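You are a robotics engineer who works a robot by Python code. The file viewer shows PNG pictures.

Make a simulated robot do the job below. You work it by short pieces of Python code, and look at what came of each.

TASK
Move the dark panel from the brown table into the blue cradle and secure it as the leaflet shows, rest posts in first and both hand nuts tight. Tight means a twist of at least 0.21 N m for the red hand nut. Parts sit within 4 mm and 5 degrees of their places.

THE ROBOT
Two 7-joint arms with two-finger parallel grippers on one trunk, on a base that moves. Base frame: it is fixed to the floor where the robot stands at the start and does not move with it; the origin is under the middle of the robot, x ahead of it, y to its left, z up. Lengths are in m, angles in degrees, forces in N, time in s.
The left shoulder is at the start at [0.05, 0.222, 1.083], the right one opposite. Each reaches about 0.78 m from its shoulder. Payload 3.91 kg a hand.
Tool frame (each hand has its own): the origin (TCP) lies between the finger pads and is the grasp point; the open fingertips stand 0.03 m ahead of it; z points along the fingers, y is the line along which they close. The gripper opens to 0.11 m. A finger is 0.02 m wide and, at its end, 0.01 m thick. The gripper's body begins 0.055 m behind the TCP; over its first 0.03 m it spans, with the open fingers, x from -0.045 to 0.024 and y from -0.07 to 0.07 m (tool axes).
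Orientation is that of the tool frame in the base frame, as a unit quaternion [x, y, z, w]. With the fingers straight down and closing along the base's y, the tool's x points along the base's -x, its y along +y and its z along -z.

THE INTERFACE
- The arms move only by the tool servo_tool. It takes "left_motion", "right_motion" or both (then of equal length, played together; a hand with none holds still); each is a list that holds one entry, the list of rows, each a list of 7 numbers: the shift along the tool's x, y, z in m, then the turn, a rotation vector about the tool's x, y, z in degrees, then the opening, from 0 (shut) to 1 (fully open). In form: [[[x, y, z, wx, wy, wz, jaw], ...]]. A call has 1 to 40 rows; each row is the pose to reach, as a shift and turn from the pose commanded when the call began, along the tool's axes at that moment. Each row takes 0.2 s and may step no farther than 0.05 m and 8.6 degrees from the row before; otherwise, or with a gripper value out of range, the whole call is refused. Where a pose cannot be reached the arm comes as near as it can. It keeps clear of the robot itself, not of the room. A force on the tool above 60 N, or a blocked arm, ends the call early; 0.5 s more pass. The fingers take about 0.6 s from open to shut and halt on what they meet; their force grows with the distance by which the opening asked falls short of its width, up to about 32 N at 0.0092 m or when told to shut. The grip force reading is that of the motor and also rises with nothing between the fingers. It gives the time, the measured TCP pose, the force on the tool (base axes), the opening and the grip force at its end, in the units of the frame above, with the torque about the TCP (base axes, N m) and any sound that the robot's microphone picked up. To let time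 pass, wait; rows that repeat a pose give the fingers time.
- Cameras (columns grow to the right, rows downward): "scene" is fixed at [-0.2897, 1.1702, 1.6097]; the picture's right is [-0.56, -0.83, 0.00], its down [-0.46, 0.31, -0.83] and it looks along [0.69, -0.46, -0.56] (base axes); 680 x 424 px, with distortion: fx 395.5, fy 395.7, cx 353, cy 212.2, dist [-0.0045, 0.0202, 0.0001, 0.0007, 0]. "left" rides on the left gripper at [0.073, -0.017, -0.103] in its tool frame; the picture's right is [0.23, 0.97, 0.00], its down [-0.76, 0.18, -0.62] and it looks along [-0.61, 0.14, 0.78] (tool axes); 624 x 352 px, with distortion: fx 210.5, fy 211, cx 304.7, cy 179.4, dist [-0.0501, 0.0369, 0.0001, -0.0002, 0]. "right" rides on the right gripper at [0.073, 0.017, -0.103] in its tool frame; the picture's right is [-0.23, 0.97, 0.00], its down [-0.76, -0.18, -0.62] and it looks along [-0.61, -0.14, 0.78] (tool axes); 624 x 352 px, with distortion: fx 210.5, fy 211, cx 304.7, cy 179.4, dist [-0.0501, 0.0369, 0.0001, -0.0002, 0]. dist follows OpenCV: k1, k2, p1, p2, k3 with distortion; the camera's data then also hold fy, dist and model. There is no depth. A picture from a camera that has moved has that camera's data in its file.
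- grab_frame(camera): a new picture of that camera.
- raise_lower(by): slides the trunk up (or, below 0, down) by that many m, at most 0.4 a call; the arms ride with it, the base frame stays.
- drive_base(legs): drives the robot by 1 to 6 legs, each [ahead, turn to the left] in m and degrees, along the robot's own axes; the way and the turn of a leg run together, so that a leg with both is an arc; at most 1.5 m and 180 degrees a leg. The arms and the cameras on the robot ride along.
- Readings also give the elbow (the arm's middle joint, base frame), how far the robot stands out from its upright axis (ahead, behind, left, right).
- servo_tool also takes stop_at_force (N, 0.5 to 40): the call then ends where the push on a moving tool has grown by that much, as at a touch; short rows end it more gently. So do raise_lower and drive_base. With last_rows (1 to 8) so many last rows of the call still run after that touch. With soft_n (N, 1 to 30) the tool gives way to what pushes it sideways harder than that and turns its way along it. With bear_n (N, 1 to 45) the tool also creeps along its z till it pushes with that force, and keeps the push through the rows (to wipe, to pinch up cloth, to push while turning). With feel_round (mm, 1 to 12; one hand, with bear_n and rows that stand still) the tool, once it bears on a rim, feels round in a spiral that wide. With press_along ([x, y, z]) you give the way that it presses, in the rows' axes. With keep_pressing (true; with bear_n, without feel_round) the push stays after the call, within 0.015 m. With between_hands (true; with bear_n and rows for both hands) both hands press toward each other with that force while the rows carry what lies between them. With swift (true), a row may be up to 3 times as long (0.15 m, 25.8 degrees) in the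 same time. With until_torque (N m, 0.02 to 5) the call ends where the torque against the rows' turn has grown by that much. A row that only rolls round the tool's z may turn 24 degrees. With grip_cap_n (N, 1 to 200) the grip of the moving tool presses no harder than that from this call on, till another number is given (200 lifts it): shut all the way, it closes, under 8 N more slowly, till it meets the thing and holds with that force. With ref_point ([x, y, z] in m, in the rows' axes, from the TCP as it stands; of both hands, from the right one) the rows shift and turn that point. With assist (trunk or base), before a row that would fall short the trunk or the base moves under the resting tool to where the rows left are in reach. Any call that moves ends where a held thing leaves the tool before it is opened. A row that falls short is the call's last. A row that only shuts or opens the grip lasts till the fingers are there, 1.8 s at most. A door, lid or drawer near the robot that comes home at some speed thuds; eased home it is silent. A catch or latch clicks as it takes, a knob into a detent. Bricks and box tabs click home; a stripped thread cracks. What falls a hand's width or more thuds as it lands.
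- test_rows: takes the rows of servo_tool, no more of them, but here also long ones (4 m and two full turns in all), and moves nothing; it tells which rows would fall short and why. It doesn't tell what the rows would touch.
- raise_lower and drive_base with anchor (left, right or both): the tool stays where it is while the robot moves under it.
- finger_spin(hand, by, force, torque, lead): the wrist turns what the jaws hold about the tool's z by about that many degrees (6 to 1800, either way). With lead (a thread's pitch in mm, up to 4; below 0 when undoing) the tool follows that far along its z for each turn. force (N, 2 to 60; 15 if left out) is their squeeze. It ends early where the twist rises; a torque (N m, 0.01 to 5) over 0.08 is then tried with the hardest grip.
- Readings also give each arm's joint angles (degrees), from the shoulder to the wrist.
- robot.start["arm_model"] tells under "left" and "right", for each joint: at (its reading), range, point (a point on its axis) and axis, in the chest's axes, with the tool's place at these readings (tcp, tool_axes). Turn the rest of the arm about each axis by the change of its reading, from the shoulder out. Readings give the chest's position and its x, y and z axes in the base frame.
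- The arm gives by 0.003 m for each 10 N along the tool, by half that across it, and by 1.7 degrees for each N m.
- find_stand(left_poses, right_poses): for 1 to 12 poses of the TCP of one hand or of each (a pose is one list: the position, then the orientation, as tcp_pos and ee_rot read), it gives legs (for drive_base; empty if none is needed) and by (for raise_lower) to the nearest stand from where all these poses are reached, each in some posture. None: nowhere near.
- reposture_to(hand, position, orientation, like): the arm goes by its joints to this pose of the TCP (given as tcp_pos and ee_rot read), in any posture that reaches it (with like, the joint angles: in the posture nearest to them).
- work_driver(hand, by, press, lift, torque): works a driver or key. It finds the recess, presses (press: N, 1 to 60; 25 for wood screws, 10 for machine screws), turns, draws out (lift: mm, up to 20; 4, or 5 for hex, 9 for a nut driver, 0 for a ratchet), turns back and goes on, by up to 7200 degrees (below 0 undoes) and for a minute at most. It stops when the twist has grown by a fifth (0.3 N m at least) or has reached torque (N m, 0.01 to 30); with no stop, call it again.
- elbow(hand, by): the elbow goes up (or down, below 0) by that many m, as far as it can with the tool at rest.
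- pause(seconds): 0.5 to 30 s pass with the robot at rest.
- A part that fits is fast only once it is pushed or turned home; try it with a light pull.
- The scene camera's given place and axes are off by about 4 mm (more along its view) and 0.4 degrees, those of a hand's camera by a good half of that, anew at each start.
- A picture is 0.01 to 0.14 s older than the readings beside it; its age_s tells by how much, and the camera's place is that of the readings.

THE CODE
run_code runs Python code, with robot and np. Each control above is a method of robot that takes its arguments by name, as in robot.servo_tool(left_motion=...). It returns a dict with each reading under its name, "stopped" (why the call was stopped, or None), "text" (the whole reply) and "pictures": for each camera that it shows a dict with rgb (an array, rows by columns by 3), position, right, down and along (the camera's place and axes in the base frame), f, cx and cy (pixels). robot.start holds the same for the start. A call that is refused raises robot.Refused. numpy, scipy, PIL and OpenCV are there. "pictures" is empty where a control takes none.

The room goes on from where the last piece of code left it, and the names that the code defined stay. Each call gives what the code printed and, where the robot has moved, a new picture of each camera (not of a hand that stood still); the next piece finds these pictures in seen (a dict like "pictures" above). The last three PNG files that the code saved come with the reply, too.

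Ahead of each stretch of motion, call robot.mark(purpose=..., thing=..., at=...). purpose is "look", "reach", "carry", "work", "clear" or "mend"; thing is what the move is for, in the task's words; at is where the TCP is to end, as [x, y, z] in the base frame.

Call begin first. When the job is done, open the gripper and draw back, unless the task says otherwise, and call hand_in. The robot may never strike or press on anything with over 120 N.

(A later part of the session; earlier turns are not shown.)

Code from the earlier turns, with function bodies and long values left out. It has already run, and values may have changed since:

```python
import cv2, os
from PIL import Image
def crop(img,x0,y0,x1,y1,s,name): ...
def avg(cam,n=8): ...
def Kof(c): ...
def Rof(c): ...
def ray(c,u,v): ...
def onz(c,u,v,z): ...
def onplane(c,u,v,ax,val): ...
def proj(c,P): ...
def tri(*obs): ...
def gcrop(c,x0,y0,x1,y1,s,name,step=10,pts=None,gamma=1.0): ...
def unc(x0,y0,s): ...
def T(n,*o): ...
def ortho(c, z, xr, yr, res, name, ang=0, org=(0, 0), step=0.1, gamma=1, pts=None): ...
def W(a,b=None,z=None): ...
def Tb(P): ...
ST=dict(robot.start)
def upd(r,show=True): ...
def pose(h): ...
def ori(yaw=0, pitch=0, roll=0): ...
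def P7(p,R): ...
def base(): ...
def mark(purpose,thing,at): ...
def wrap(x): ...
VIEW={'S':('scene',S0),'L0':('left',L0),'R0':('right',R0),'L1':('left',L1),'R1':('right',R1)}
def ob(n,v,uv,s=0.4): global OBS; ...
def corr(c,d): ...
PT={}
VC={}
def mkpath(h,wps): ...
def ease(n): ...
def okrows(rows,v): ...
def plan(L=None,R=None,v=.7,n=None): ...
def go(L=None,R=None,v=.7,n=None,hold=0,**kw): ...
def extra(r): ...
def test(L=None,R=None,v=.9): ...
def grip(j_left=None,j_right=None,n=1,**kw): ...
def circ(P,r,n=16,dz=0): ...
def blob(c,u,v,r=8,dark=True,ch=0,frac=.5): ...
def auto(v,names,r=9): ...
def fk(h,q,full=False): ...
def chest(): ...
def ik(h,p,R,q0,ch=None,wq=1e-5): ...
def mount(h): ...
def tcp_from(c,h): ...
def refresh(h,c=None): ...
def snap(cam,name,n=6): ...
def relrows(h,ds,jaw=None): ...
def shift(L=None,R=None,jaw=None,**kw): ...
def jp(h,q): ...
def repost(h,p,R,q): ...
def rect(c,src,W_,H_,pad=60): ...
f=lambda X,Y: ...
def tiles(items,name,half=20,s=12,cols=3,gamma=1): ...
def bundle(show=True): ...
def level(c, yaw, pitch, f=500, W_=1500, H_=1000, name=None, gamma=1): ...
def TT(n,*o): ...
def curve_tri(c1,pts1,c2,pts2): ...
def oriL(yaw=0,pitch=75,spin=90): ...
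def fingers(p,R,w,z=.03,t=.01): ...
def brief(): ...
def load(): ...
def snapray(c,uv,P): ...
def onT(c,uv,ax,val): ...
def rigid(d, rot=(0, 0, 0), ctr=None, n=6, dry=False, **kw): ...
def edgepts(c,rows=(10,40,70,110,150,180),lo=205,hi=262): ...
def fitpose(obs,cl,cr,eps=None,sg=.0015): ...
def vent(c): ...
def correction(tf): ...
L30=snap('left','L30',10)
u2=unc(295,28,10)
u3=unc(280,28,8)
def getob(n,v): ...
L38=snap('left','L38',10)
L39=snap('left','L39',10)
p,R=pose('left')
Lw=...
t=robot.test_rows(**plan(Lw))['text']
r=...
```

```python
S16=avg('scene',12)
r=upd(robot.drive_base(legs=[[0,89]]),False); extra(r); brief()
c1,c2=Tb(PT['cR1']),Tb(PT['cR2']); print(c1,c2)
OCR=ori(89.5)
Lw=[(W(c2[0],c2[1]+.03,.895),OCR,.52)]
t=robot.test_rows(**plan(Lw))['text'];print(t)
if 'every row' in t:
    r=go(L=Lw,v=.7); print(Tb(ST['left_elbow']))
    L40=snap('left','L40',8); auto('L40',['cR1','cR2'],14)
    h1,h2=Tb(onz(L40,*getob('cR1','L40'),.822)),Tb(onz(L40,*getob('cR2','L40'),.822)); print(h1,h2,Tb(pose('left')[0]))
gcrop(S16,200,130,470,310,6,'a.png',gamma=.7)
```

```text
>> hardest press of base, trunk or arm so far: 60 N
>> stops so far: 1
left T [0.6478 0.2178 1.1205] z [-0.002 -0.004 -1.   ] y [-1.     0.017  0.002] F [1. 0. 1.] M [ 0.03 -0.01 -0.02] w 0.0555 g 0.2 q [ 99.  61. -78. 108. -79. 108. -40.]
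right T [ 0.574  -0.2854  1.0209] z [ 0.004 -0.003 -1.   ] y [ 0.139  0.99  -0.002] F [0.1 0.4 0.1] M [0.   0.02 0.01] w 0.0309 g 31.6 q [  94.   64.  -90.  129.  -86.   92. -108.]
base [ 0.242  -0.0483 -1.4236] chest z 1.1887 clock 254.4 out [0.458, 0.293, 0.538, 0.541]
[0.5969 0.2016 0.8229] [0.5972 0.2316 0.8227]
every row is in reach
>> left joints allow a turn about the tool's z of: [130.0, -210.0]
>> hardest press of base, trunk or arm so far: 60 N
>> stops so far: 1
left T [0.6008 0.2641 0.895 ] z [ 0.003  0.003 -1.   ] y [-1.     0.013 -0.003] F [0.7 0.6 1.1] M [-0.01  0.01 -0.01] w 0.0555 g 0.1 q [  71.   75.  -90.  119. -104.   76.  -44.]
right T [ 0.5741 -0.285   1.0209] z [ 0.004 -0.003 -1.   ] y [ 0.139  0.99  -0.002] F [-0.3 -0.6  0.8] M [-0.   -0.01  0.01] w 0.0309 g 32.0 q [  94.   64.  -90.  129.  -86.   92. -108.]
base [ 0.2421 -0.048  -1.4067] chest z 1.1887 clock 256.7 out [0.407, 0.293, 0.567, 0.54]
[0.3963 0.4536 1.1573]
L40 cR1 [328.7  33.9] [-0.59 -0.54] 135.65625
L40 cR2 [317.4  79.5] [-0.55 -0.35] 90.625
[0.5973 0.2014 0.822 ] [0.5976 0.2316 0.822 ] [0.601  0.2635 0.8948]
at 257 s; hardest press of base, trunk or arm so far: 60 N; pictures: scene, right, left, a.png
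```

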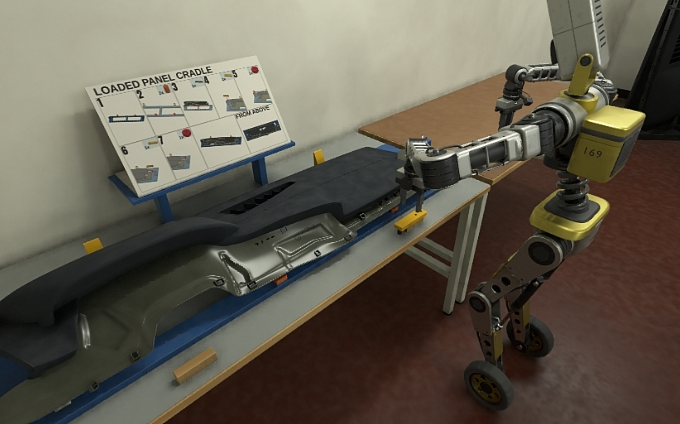

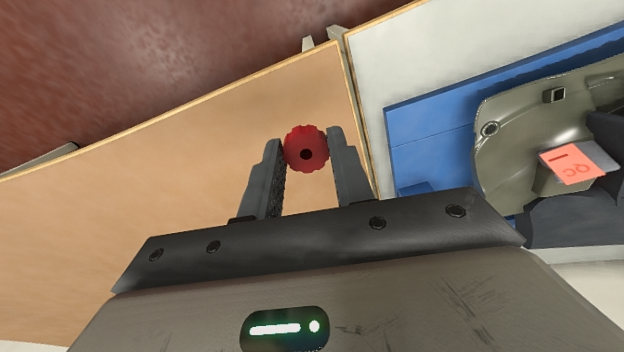

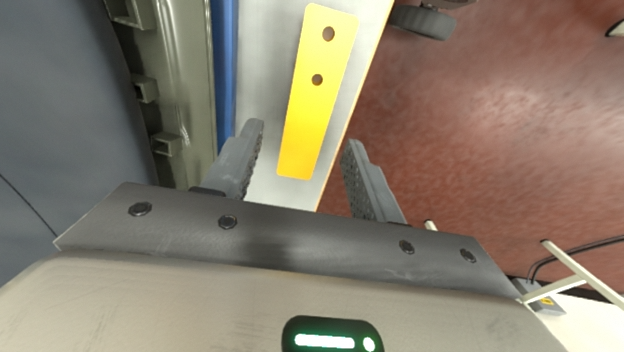

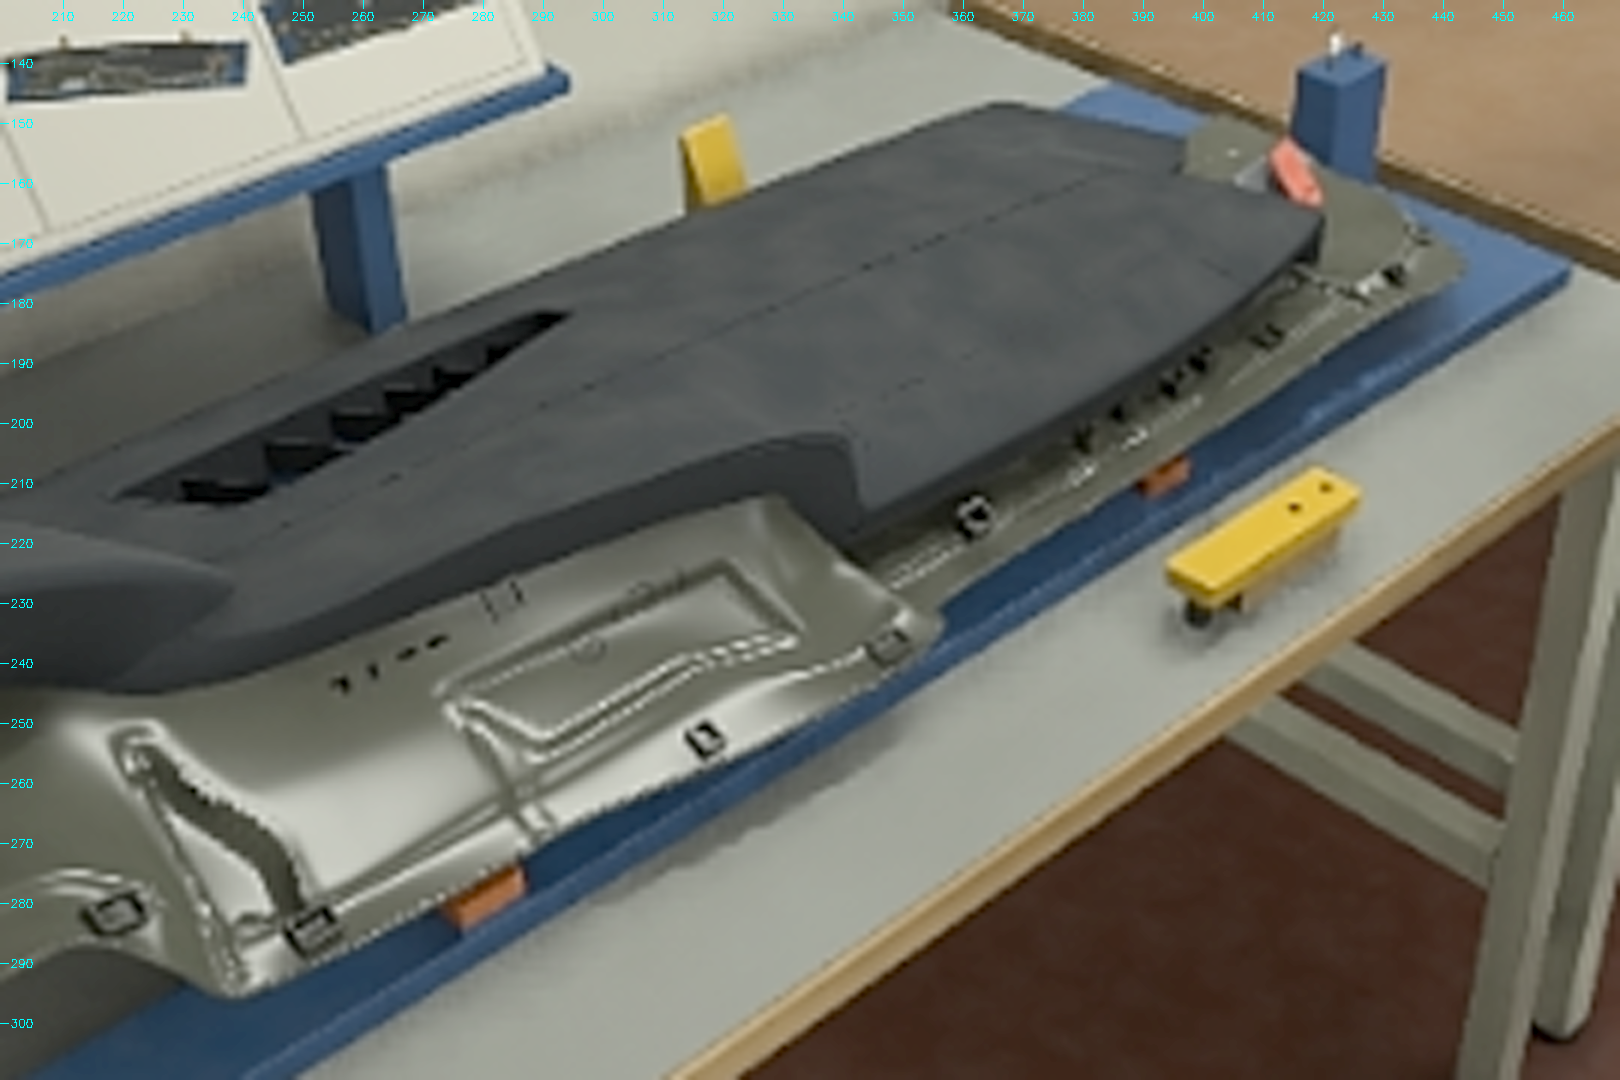

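```python
r=shift(L=[np.array([-.003*min(1,2*t),-.002*min(1,2*t),-.0585*t]) for t in ease(5)])
if not r['stopped']:
    zg=(ST['left_tcp_pos'][2]+refresh('left')[0][2])/2; print('grip z',zg)
    r=grip(j_left=0)
    if .032<ST['left_gripper_width']<.038:
        Lw=[(W(.598,.26,.90),OCR,0),(W(.625,.15,.985),OCR,0),(W(.695,-.122,.99),OCR,0)]; Rw=[(W(.68,-.40,1.02),ori(-40),0)]
        t=robot.test_rows(**plan(Lw,Rw))['text'];print(t)
        if 'every row' in t:
            mark('carry','right clamp bar',W(.856,-.109,.93))
            r=go(Lw,Rw)
            if not r['stopped']:
                r=upd(robot.drive_base(legs=[[.12,0]]),False); extra(r); brief(); print(Tb(ST['left_elbow']))
                L41=snap('left','L41',10); R41=snap('right','R41',10)
                gcrop(L41,190,0,390,140,7,'a.png')
```

```text
>> left joints allow a turn about the tool's z of: [130.0, -210.0]
>> hardest press of base, trunk or arm so far: 60 N
>> stops so far: 1
left T [0.5969 0.2603 0.8365] z [ 0.003  0.003 -1.   ] y [-1.     0.013 -0.003] F [ 0.2 -0.4 -0.7] M [ 0.    0.02 -0.04] w 0.0555 g 0.0 q [  68.   71.  -97.  114. -110.   68.  -42.]
right T [ 0.574 -0.285  1.021] z [ 0.004 -0.003 -1.   ] y [ 0.139  0.99  -0.002] F [-0.1 -0.7  0.3] M [-0.   -0.01 -0.05] w 0.0309 g 32.1 q [  94.   64.  -90.  129.  -86.   92. -108.]
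base [ 0.2431 -0.0475 -1.4067] chest z 1.1889 clock 258.2 out [0.404, 0.293, 0.562, 0.54]
grip z 0.8364909890093046
>> left joints allow a turn about the tool's z of: [130.0, -210.0]
>> hardest press of base, trunk or arm so far: 60 N
>> stops so far: 1
left T [0.5969 0.2604 0.8362] z [ 0.003  0.003 -1.   ] y [-1.     0.013 -0.003] F [ 0.3  0.7 -0.4] M [-0.02  0.   -0.01] w 0.0353 g 31.9 q [  68.   71.  -97.  114. -110.   68.  -42.]
right T [ 0.574  -0.285   1.0209] z [ 0.004 -0.003 -1.   ] y [ 0.139  0.99  -0.002] F [-1.4 -0.1  0. ] M [-0.    0.04 -0.01] w 0.0309 g 31.6 q [  94.   64.  -90.  129.  -86.   92. -108.]
base [ 0.2431 -0.0475 -1.4067] chest z 1.1889 clock 259.1 out [0.404, 0.293, 0.562, 0.54]
every row is in reach
>> left joints allow a turn about the tool's z of: [150.0, -190.0]
>> right joints allow a turn about the tool's z of: [280.0, -60.0]
>> hardest press of base, trunk or arm so far: 60 N
>> stops so far: 1
left T [ 0.6949 -0.1219  0.9925] z [-0.002 -0.004 -1.   ] y [-1.     0.009  0.002] F [ 0.8  0.5 -1.2] M [-0.01 -0.02  0.03] w 0.0353 g 31.8 q [ 86.   0. -86.  73. -94.  92. -17.]
right T [ 0.6778 -0.4002  1.0191] z [-0.001  0.003 -1.   ] y [0.64  0.768 0.001] F [-0.1 -0.5 -0.7] M [-0.02  0.04  0.  ] w 0.0309 g 32.0 q [  92.   65.  -89.   98.  -88.   92. -108.]
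base [ 0.2424 -0.0481 -1.401 ] chest z 1.1884 clock 263.4 out [0.511, 0.293, 0.293, 0.545]
>> hardest press of base, trunk or arm so far: 60 N
>> stops so far: 2
>> stopped in leg 1: the robot was blocked (the scanner: something stands in the base's way); the commanded pose is now the measured one
left T [ 0.7537 -0.1239  0.9913] z [-0.002 -0.004 -1.   ] y [-1.     0.011  0.002] F [ 0.3  0.1 -0.8] M [-0.05  0.03  0.02] w 0.0353 g 31.7 q [ 86.   0. -86.  73. -94.  92. -17.]
right T [ 0.7374 -0.403   1.0184] z [ 0.001  0.002 -1.   ] y [0.642 0.767 0.002] F [-0.  -0.1  0.2] M [0.03 0.   0.04] w 0.0309 g 32.1 q [  92.   65.  -90.   98.  -88.   92. -108.]
base [ 0.3007 -0.0487 -1.5046] chest z 1.1896 clock 267.3 out [0.512, 0.293, 0.293, 0.545]
[0.6538 0.1461 1.1714]
at 267 s; hardest press of base, trunk or arm so far: 60 N; pictures: scene, right, left, a.png
```

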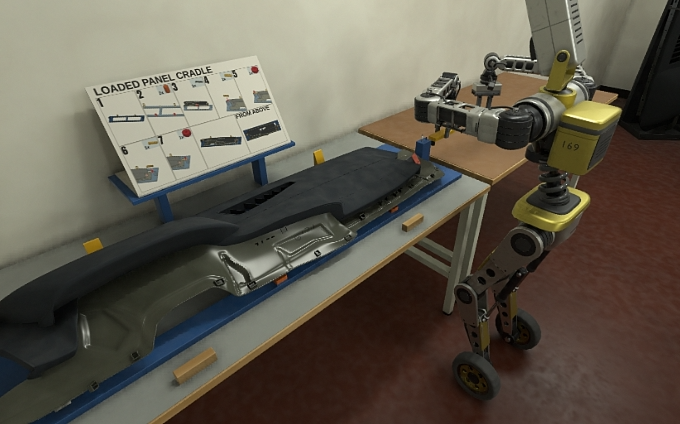

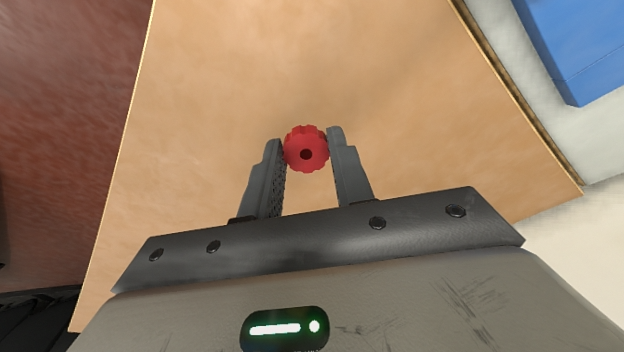

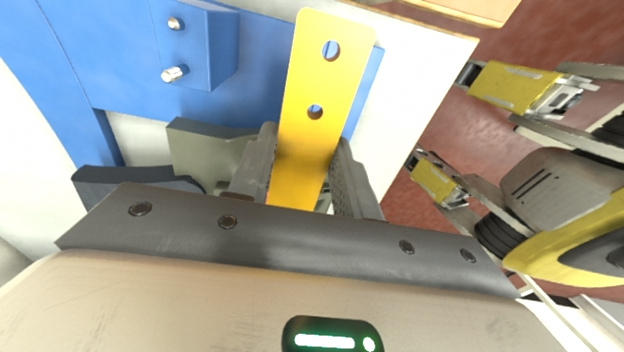

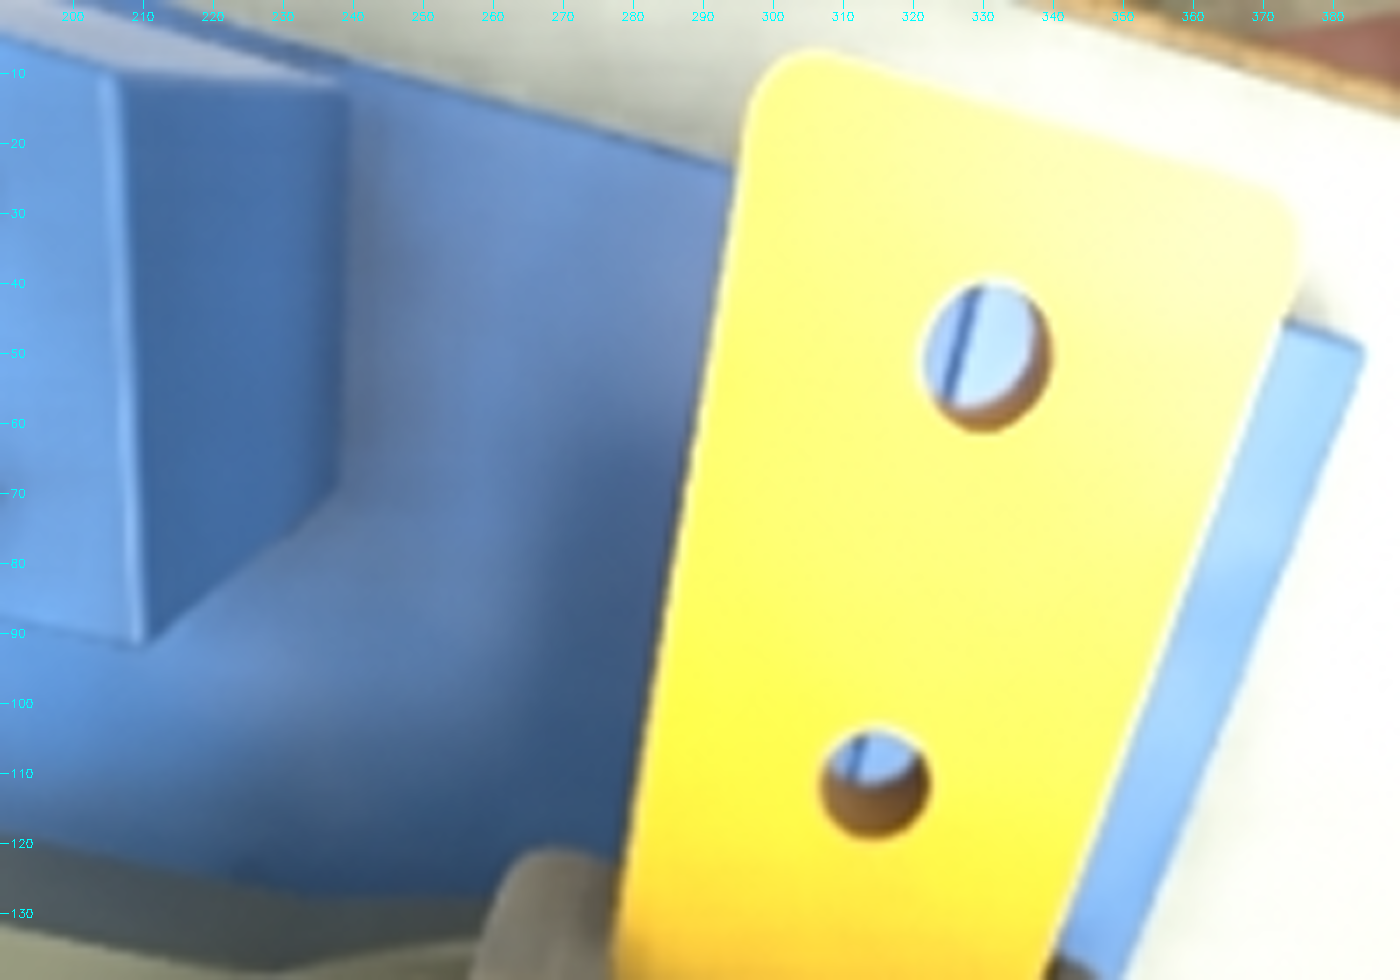

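```python
gcrop(L41,145,0,225,100,10,'a.png',step=5,pts=proj(L41,[PT['studRbase'],PT['dowRbase'],PT['studRbase']+[0,0,.029],PT['dowRbase']+[0,0,.013]]))
print(Tb(PT['studRbase']),Tb(PT['dowRbase']))
test([(W(.857,-.109,.96),OCR,0),(W(.857,-.109,.925),OCR,0)])
print(ik('left',W(.857,-.109,.925),OCR,ST['left_joint angles']),ik('right',W(.857,-.139,.95),ori(-60),ST['right_joint angles']))
```

```text
[ 0.8573 -0.1389  0.901 ] [ 0.8561 -0.1685  0.9018]
every row is in reach
(array([ 81.3618, -14.2737, -88.8911,  27.0092, -96.7065,  84.0218, -47.4455]), np.float64(9.316041174175869e-06)) (array([ 84.2065,  12.5209, -89.5397,  58.0578, -94.3879,  86.3352, -75.851 ]), np.float64(2.39486936918871e-06))
at 267 s; hardest press of base, trunk or arm so far: 60 N; pictures: scene, a.png
```

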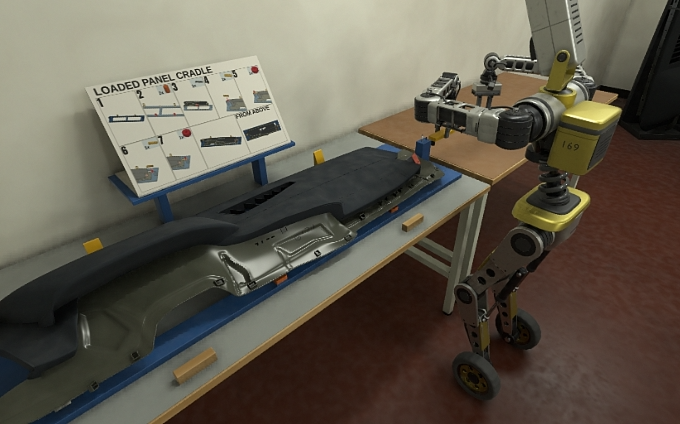

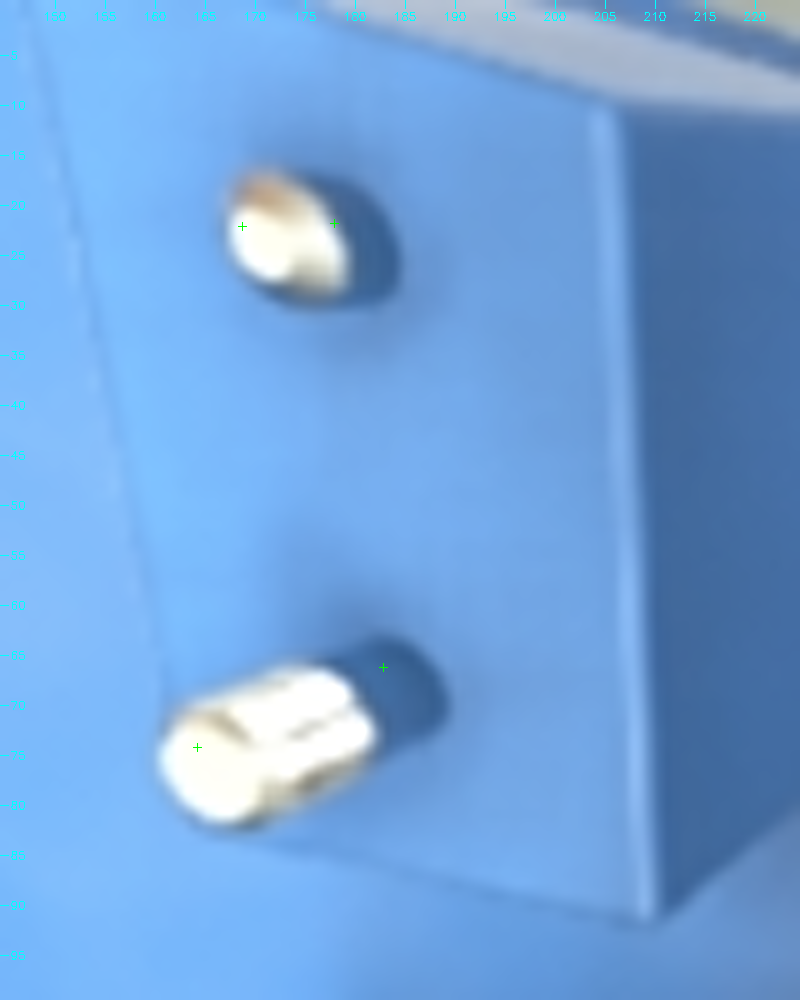

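```python
u5=unc(145,0,10); u6=unc(190,0,7); p,R=pose('left')
HIN,HOUT=u6(875,783),u6(986,356)
st=Tb(onz(L41,*u5(213,767),.930)); sb_=Tb(onz(L41,*u5(396,692),.901)); db=Tb(onz(L41,*u5(345,240),.901)); hin=Tb(onz(L41,*HIN,p[2]-.0138)); hout=Tb(onz(L41,*HOUT,p[2]-.0138))
print(st,sb_,db,hin,hout)
d=(st+sb_)/2-hin; d[2]=.9625-p[2]; print(d)
r=shift(L=[[d[0]*t,d[1]*t,d[2]*t*t] for t in ease(6)])
L42=snap('left','L42',10)
gcrop(L42,295,28,355,128,10,'a.png',step=5,pts=proj(L42,np.vstack([circ(W(st),.004,12),circ(W(db)+[0,0,.013],.002,8)])))
```

```text
[ 0.8565 -0.1378  0.93  ] [ 0.8566 -0.1372  0.901 ] [ 0.8558 -0.1676  0.901 ] [ 0.7528 -0.1515  0.9771] [ 0.7525 -0.1817  0.9771]
[ 0.1037  0.014  -0.0284]
>> left joints allow a turn about the tool's z of: [120.0, -220.0]
>> hardest press of base, trunk or arm so far: 60 N
>> stops so far: 2
left T [ 0.8586 -0.1117  0.964 ] z [-0.002 -0.004 -1.   ] y [-1.     0.013  0.002] F [-0.1  0.8  0.1] M [ 0.    0.01 -0.03] w 0.0353 g 31.9 q [ 85. -13. -87.  30. -95.  88. -46.]
right T [ 0.7375 -0.403   1.0184] z [ 0.001  0.002 -1.   ] y [0.642 0.767 0.002] F [ 1.   0.  -0.8] M [ 0.    0.01 -0.01] w 0.0309 g 31.4 q [  92.   65.  -90.   98.  -88.   92. -108.]
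base [ 0.3007 -0.0487 -1.5046] chest z 1.1896 clock 268.9 out [0.615, 0.293, 0.293, 0.545]
at 269 s; hardest press of base, trunk or arm so far: 60 N; pictures: scene, left, a.png
```

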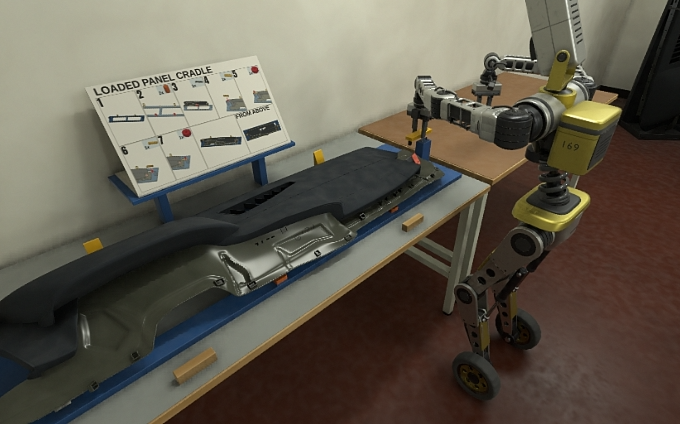

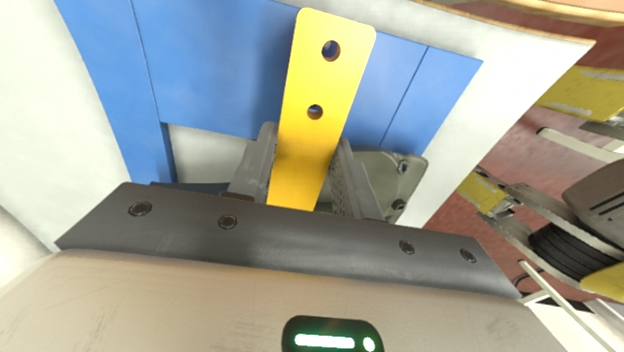

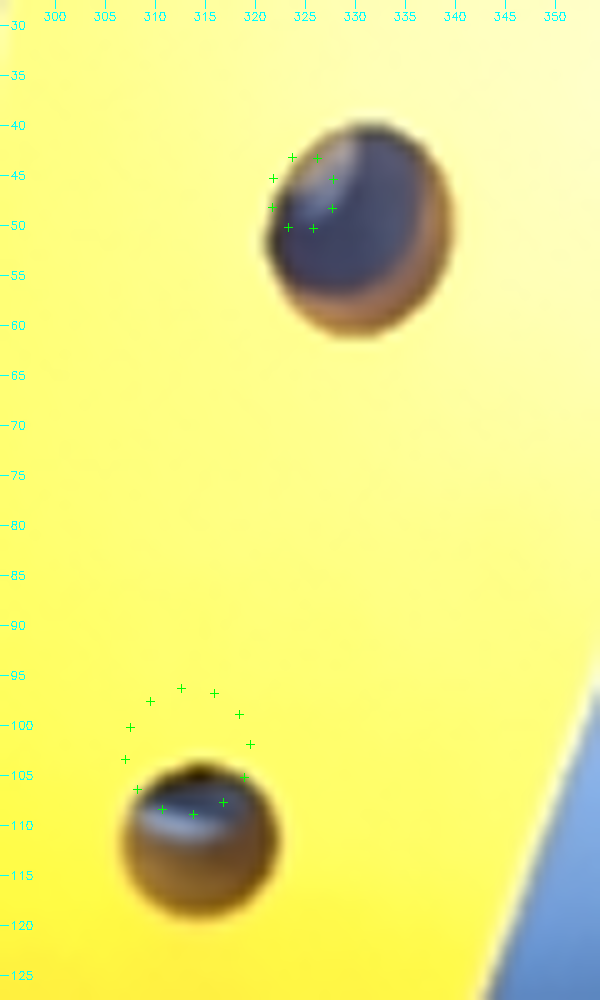

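```python
L42=snap('left','L42',24); p,R=pose('left')
hin=Tb(onz(L42,*u2(201,840),p[2]-.0138)); hout=Tb(onz(L42,*u2(360,229),p[2]-.0138)); print(Tb(p),hin,hout)
print('dowel',Tb(onz(L42,*u2(298,160),.914))-hout,'by earlier view',db-hout,st-hin)
print('stud rim',Tb(onz(L42,*u2(185,787),.9305))-[0,.0036,0]-hin)
def enh(c,x0,y0):
    a=cv2.resize(c['rgb'][y0:y0+32,x0:x0+32],None,fx=14,fy=14,interpolation=cv2.INTER_CUBIC); return a
Image.fromarray(np.vstack([np.hstack([enh(L30,314,32),enh(L30,299,95)]),np.hstack([enh(L42,314,32),enh(L42,299,95)])])).save('a.png')
for uv,uv2 in[((482,61),(384.7,49)),((161,122),(92,108))]: print(Tb(onz(L42,*uv,.80)),Tb(onz(L41,*uv2,.80)))
bk=tiles([(L41,384,49),(L41,92,108),(L42,482,61),(L42,161,122)],'b.png',half=12,s=16,cols=4)
```

```text
[ 0.8575 -0.1112  0.9633] [ 0.8567 -0.1393  0.9495] [ 0.8565 -0.1696  0.9495]
dowel [ 0.0001  0.0004 -0.0355] by earlier view [-0.0006  0.002  -0.0485] [-0.0003  0.0015 -0.0195]
stud rim [-0.0006 -0.     -0.019 ]
[ 0.6682 -0.1825  0.8   ] [ 0.6655 -0.1813  0.8   ]
[ 1.0344 -0.0306  0.8   ] [ 1.0346 -0.0285  0.8   ]
at 269 s; hardest press of base, trunk or arm so far: 60 N; pictures: a.png, b.png
```

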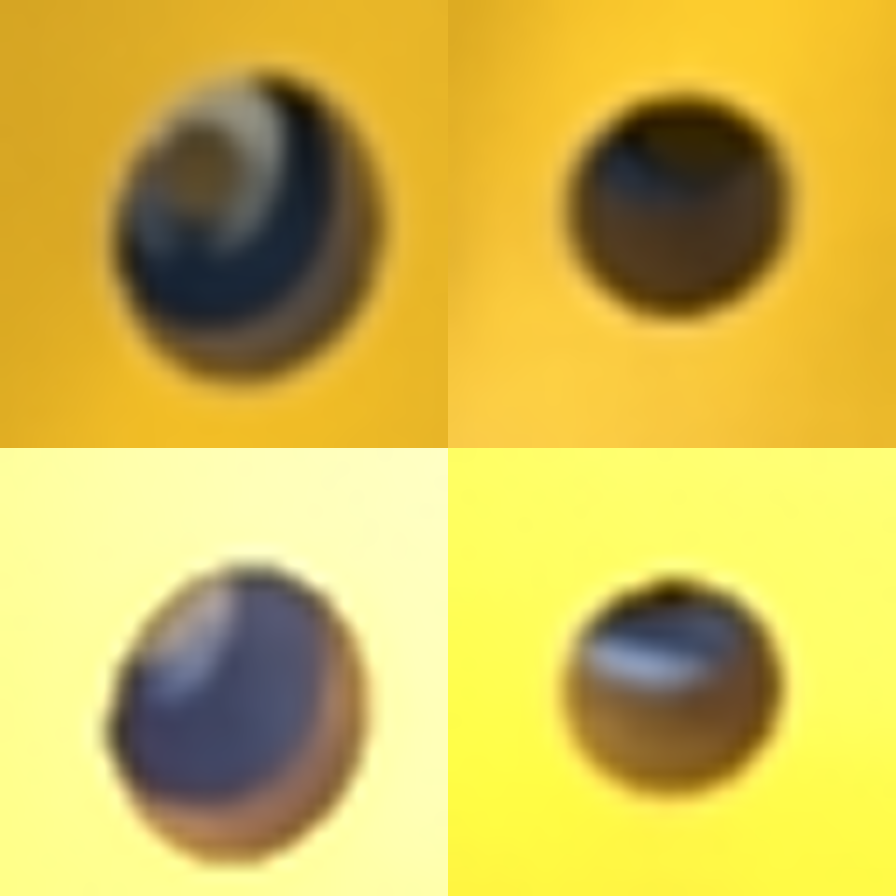

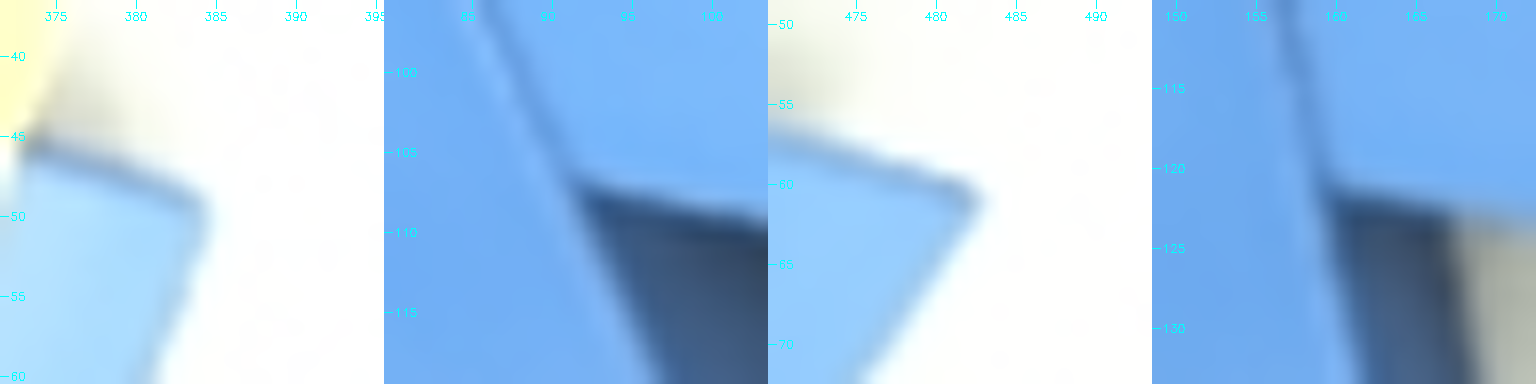

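```python
r=shift(L=[[0,.0001,z] for z in(-.003,-.006,-.010,-.015,-.019,-.023,-.028,-.032,-.035,-.038,-.041)],stop_at_force=6)
L43=snap('left','L43',10)
gcrop(L43,280,28,370,150,8,'a.png',step=5)
```

```text
>> left joints allow a turn about the tool's z of: [120.0, -220.0]
>> hardest press of base, trunk or arm so far: 60 N
>> stops so far: 2
>> stopped in row 11 (left hand): the force on the tool changed by as much as was asked; the commanded pose now lies on the row's line, as far along as the tool got
left T [ 0.8571 -0.1112  0.9292] z [-0.002 -0.004 -1.   ] y [-1.     0.013  0.002] F [-0.4  0.7  0.9] M [-0.06  0.    0.01] w 0.0353 g 32.3 q [ 82. -15. -89.  26. -96.  84. -48.]
right T [ 0.7372 -0.4031  1.0184] z [ 0.001  0.002 -1.   ] y [0.642 0.767 0.002] F [0.8 0.3 0.4] M [ 0.02 -0.01 -0.02] w 0.0309 g 31.7 q [  92.   65.  -90.   98.  -88.   92. -108.]
base [ 0.3005 -0.0487 -1.5056] chest z 1.1895 clock 271.7 out [0.615, 0.293, 0.293, 0.545]
at 272 s; hardest press of base, trunk or arm so far: 60 N; pictures: scene, left, a.png
```

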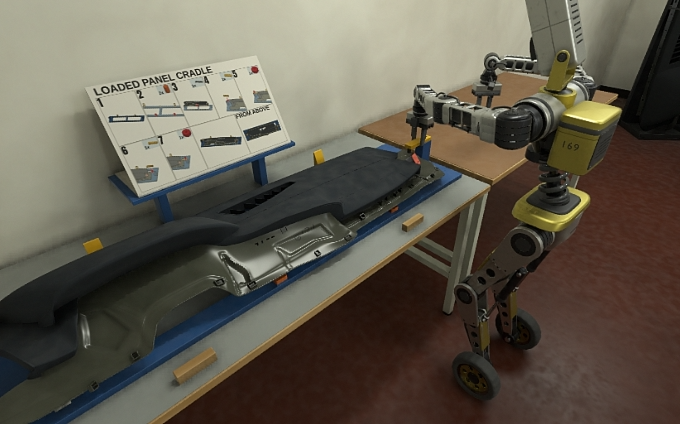

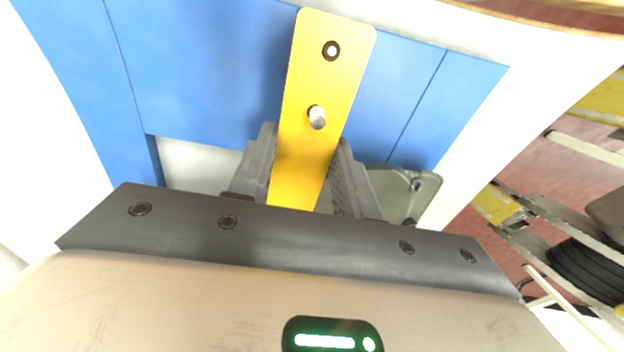

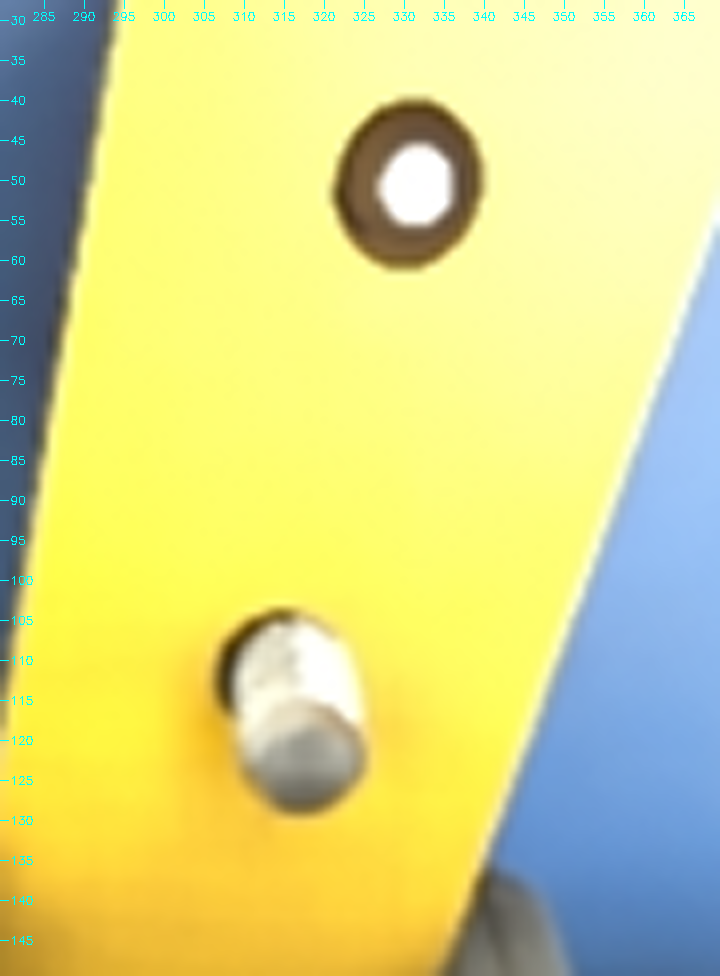

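```python
ob('studR','L43',u3(303,762)); ob('studR','L41',u5(213,767))
P=TT('stud top',(L43,u3(303,762)),(L41,u5(213,767)))
mark('clear','right clamp bar',W(.66,.27,1.05))
r=grip(j_left=.48)
p,R=pose('left')
Lw=[(p+[0,0,.05],R,.5),(W(.80,.02,1.03),R,.6),(W(.66,.27,1.05),R,.8)]
Rw=[(W(.80,-.33,1.02),ori(-45),0),(W(.855,-.15,1.005),ori(-50),0),(W(.8565,-.1385,.987),ori(-50),0)]
t=robot.test_rows(**plan(Lw,Rw))['text'];print(t)
if 'every row' in t:
    mark('carry','red hand nut',W(.8565,-.1385,.957))
    r=go(Lw,Rw)
    R44=snap('right','R44',10)
    gcrop(R44,220,40,390,190,7,'a.png',pts=proj(R44,np.vstack([circ(W(.8565,-.1385,.9155),.0045,12),circ(W(.8562,-.1685,.9155),.0045,12)])))
```

```text
stud top [ 0.8557 -0.1387  0.9311] [0.6 0.6]
>> left joints allow a turn about the tool's z of: [120.0, -220.0]
>> hardest press of base, trunk or arm so far: 60 N
>> stops so far: 2
left T [ 0.8572 -0.1111  0.9291] z [-0.001 -0.006 -1.   ] y [-1.     0.013  0.001] F [-0.7  0.3 -0.2] M [-0.01  0.01  0.  ] w 0.0533 g 0.1 q [ 82. -15. -89.  26. -96.  84. -48.]
right T [ 0.7374 -0.403   1.0185] z [ 0.001  0.002 -1.   ] y [0.642 0.767 0.002] F [ 0.3  0.1 -0.1] M [-0.   -0.01 -0.01] w 0.0309 g 32.6 q [  92.   65.  -90.   98.  -88.   92. -108.]
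base [ 0.3006 -0.0487 -1.5046] chest z 1.1896 clock 272.3 out [0.615, 0.293, 0.293, 0.545]
every row is in reach
>> left joints allow a turn about the tool's z of: [120.0, -210.0]
>> right joints allow a turn about the tool's z of: [250.0, -80.0]
>> hardest press of base, trunk or arm so far: 60 N
>> stops so far: 2
left T [0.6608 0.2701 1.049 ] z [-0.003 -0.005 -1.   ] y [-1.     0.013  0.003] F [0.9 0.1 0. ] M [-0.02 -0.03  0.03] w 0.0872 g 0.1 q [ 88.  78. -77. 121. -85.  99. -46.]
right T [ 0.8555 -0.1373  0.9881] z [ 0.002 -0.001 -1.   ] y [0.761 0.648 0.001] F [-0.4 -0.2  0. ] M [-0.02  0.02 -0.01] w 0.0309 g 32.1 q [ 88.  13. -90.  59. -91.  89. -85.]
base [ 0.3006 -0.0487 -1.5046] chest z 1.1896 clock 276.8 out [0.616, 0.293, 0.574, 0.332]
at 277 s; hardest press of base, trunk or arm so far: 60 N; pictures: scene, right, left, a.png
```

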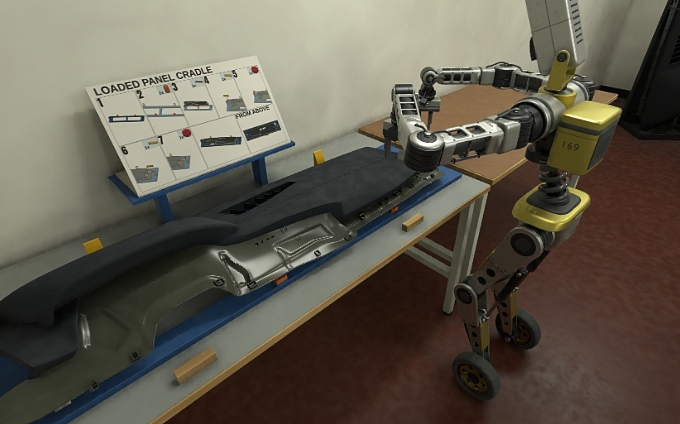

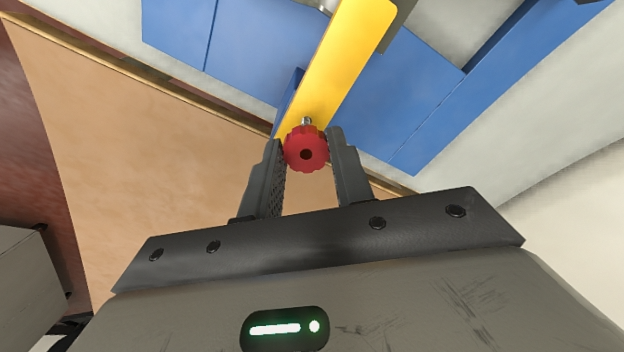

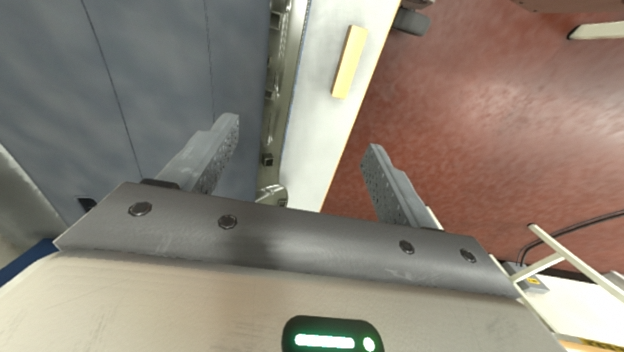

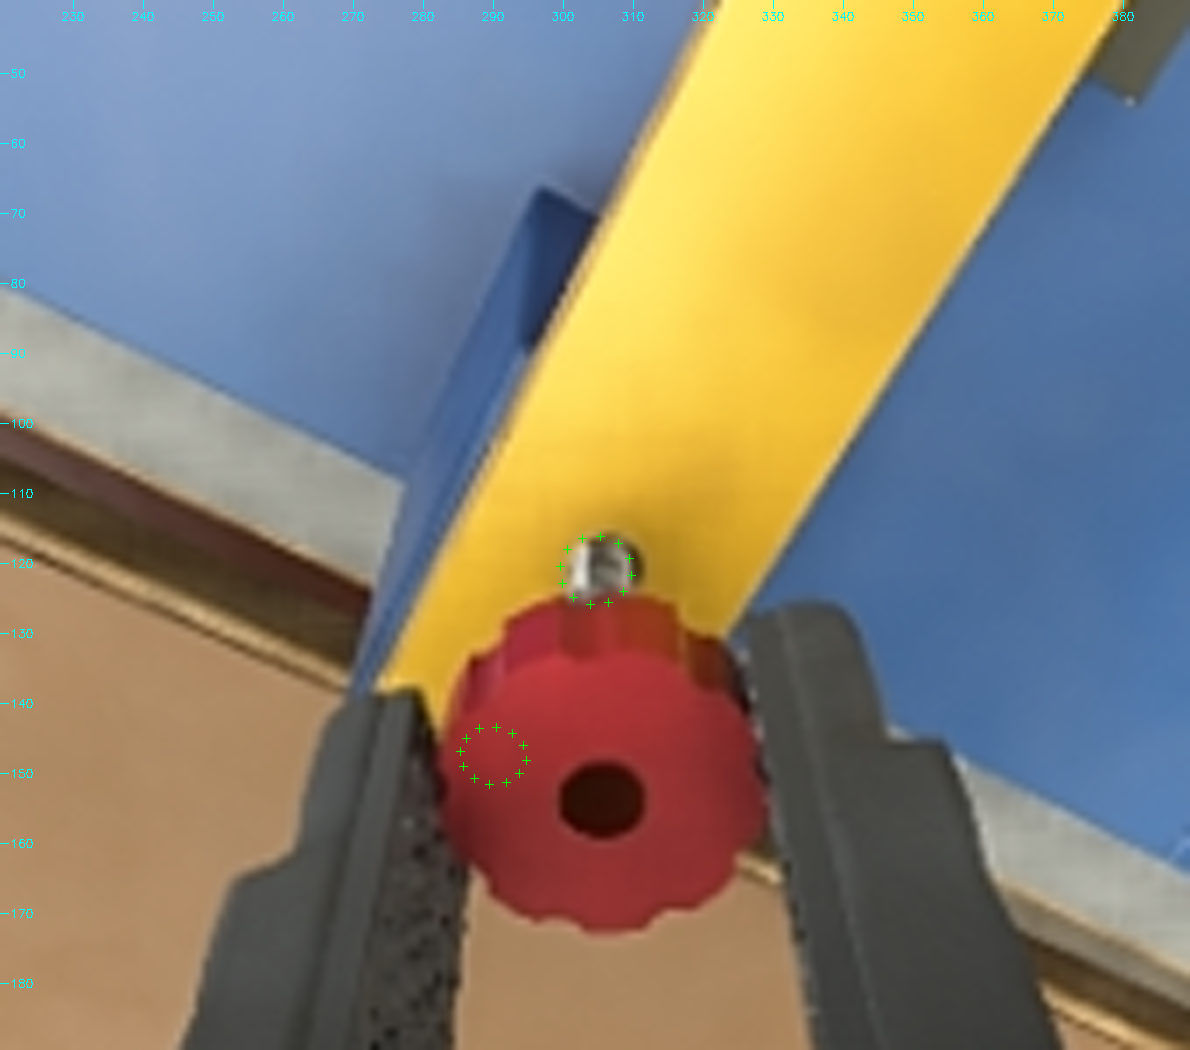

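```python
u7=unc(220,40,7); p,R=pose('right')
hb=Tb(onz(R44,*u7(600,569),.9155)); nt=Tb(onz(R44,*u7(602,800),p[2]-.018)); d=hb-nt; print(Tb(p),hb,nt,d)
gap=p[2]-.0375-.930
r=shift(R=[[d[0],d[1],-z] for z in(.007,gap-.004,gap,gap+.004,gap+.007,gap+.009,gap+.011,gap+.013,gap+.015,gap+.017)],stop_at_force=4)
R45=snap('right','R45',10); print(Tb(pose('right')[0]))
```

```text
[ 0.8565 -0.1378  0.9877] [ 0.8569 -0.1381  0.9155] [ 0.857  -0.1382  0.9697] [-0.0001  0.0002 -0.0542]
>> right joints allow a turn about the tool's z of: [260.0, -80.0]
>> hardest press of base, trunk or arm so far: 60 N
>> stops so far: 2
>> stopped in row 8 (right hand): the force on the tool changed by as much as was asked; the commanded pose now lies on the row's line, as far along as the tool got
left T [0.661  0.2699 1.049 ] z [-0.003 -0.005 -1.   ] y [-1.     0.013  0.003] F [0.4 0.1 0.2] M [-0.01  0.03 -0.02] w 0.0872 g 0.0 q [ 88.  78. -77. 121. -85.  99. -46.]
right T [ 0.8571 -0.1377  0.9571] z [ 0.002 -0.001 -1.   ] y [0.761 0.648 0.001] F [-0.3  0.4  0.1] M [-0.04 -0.03  0.02] w 0.0309 g 31.7 q [ 86.  12. -91.  58. -93.  86. -86.]
base [ 0.3006 -0.0487 -1.5046] chest z 1.1896 clock 279.2 out [0.616, 0.293, 0.574, 0.33]
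[ 0.8572 -0.1386  0.9578]
at 279 s; hardest press of base, trunk or arm so far: 60 N; pictures: scene, right
```

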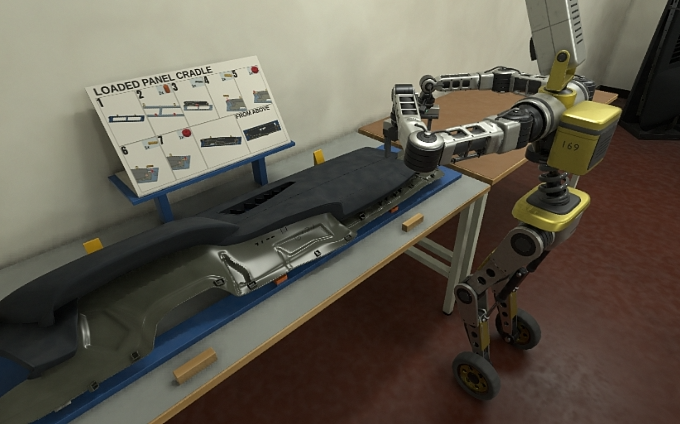

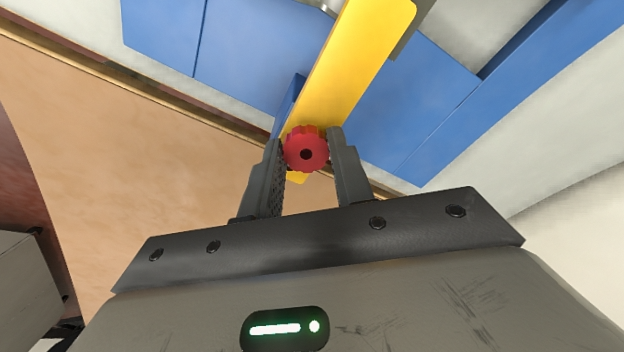

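```python
mark('work','red hand nut',pose('right')[0]-[0,0,.005])
r=upd(robot.finger_spin(hand='right',by=1800,lead=1.25,torque=.32),False); extra(r); brief()
R46=snap('right','R46',10)
gcrop(R46,220,40,390,190,7,'b.png')
```

```text
>> hardest press of base, trunk or arm so far: 60 N
>> stops so far: 2
>> fingers rolled: 1467.0
>> strokes: 10
>> stopped: the twist at the wrist rose to the torque asked for
left T [0.661  0.2699 1.049 ] z [-0.003 -0.005 -1.   ] y [-1.     0.013  0.003] F [-0.   0.4  0.6] M [ 0.05  0.   -0.02] w 0.0872 g 0.1 q [ 88.  78. -77. 121. -85.  99. -46.]
right T [ 0.8578 -0.1387  0.9522] z [-0.001  0.001 -1.   ] y [-0.98  -0.199  0.001] F [1.  0.3 0.3] M [-0.   -0.02 -0.02] w 0.0479 g 0.2 q [ 83.  12. -86.  58. -97.  88. 123.]
base [ 0.3006 -0.0487 -1.5046] chest z 1.1896 clock 337.1 out [0.618, 0.293, 0.574, 0.331]
at 337 s; hardest press of base, trunk or arm so far: 60 N; pictures: scene, right, b.png
```

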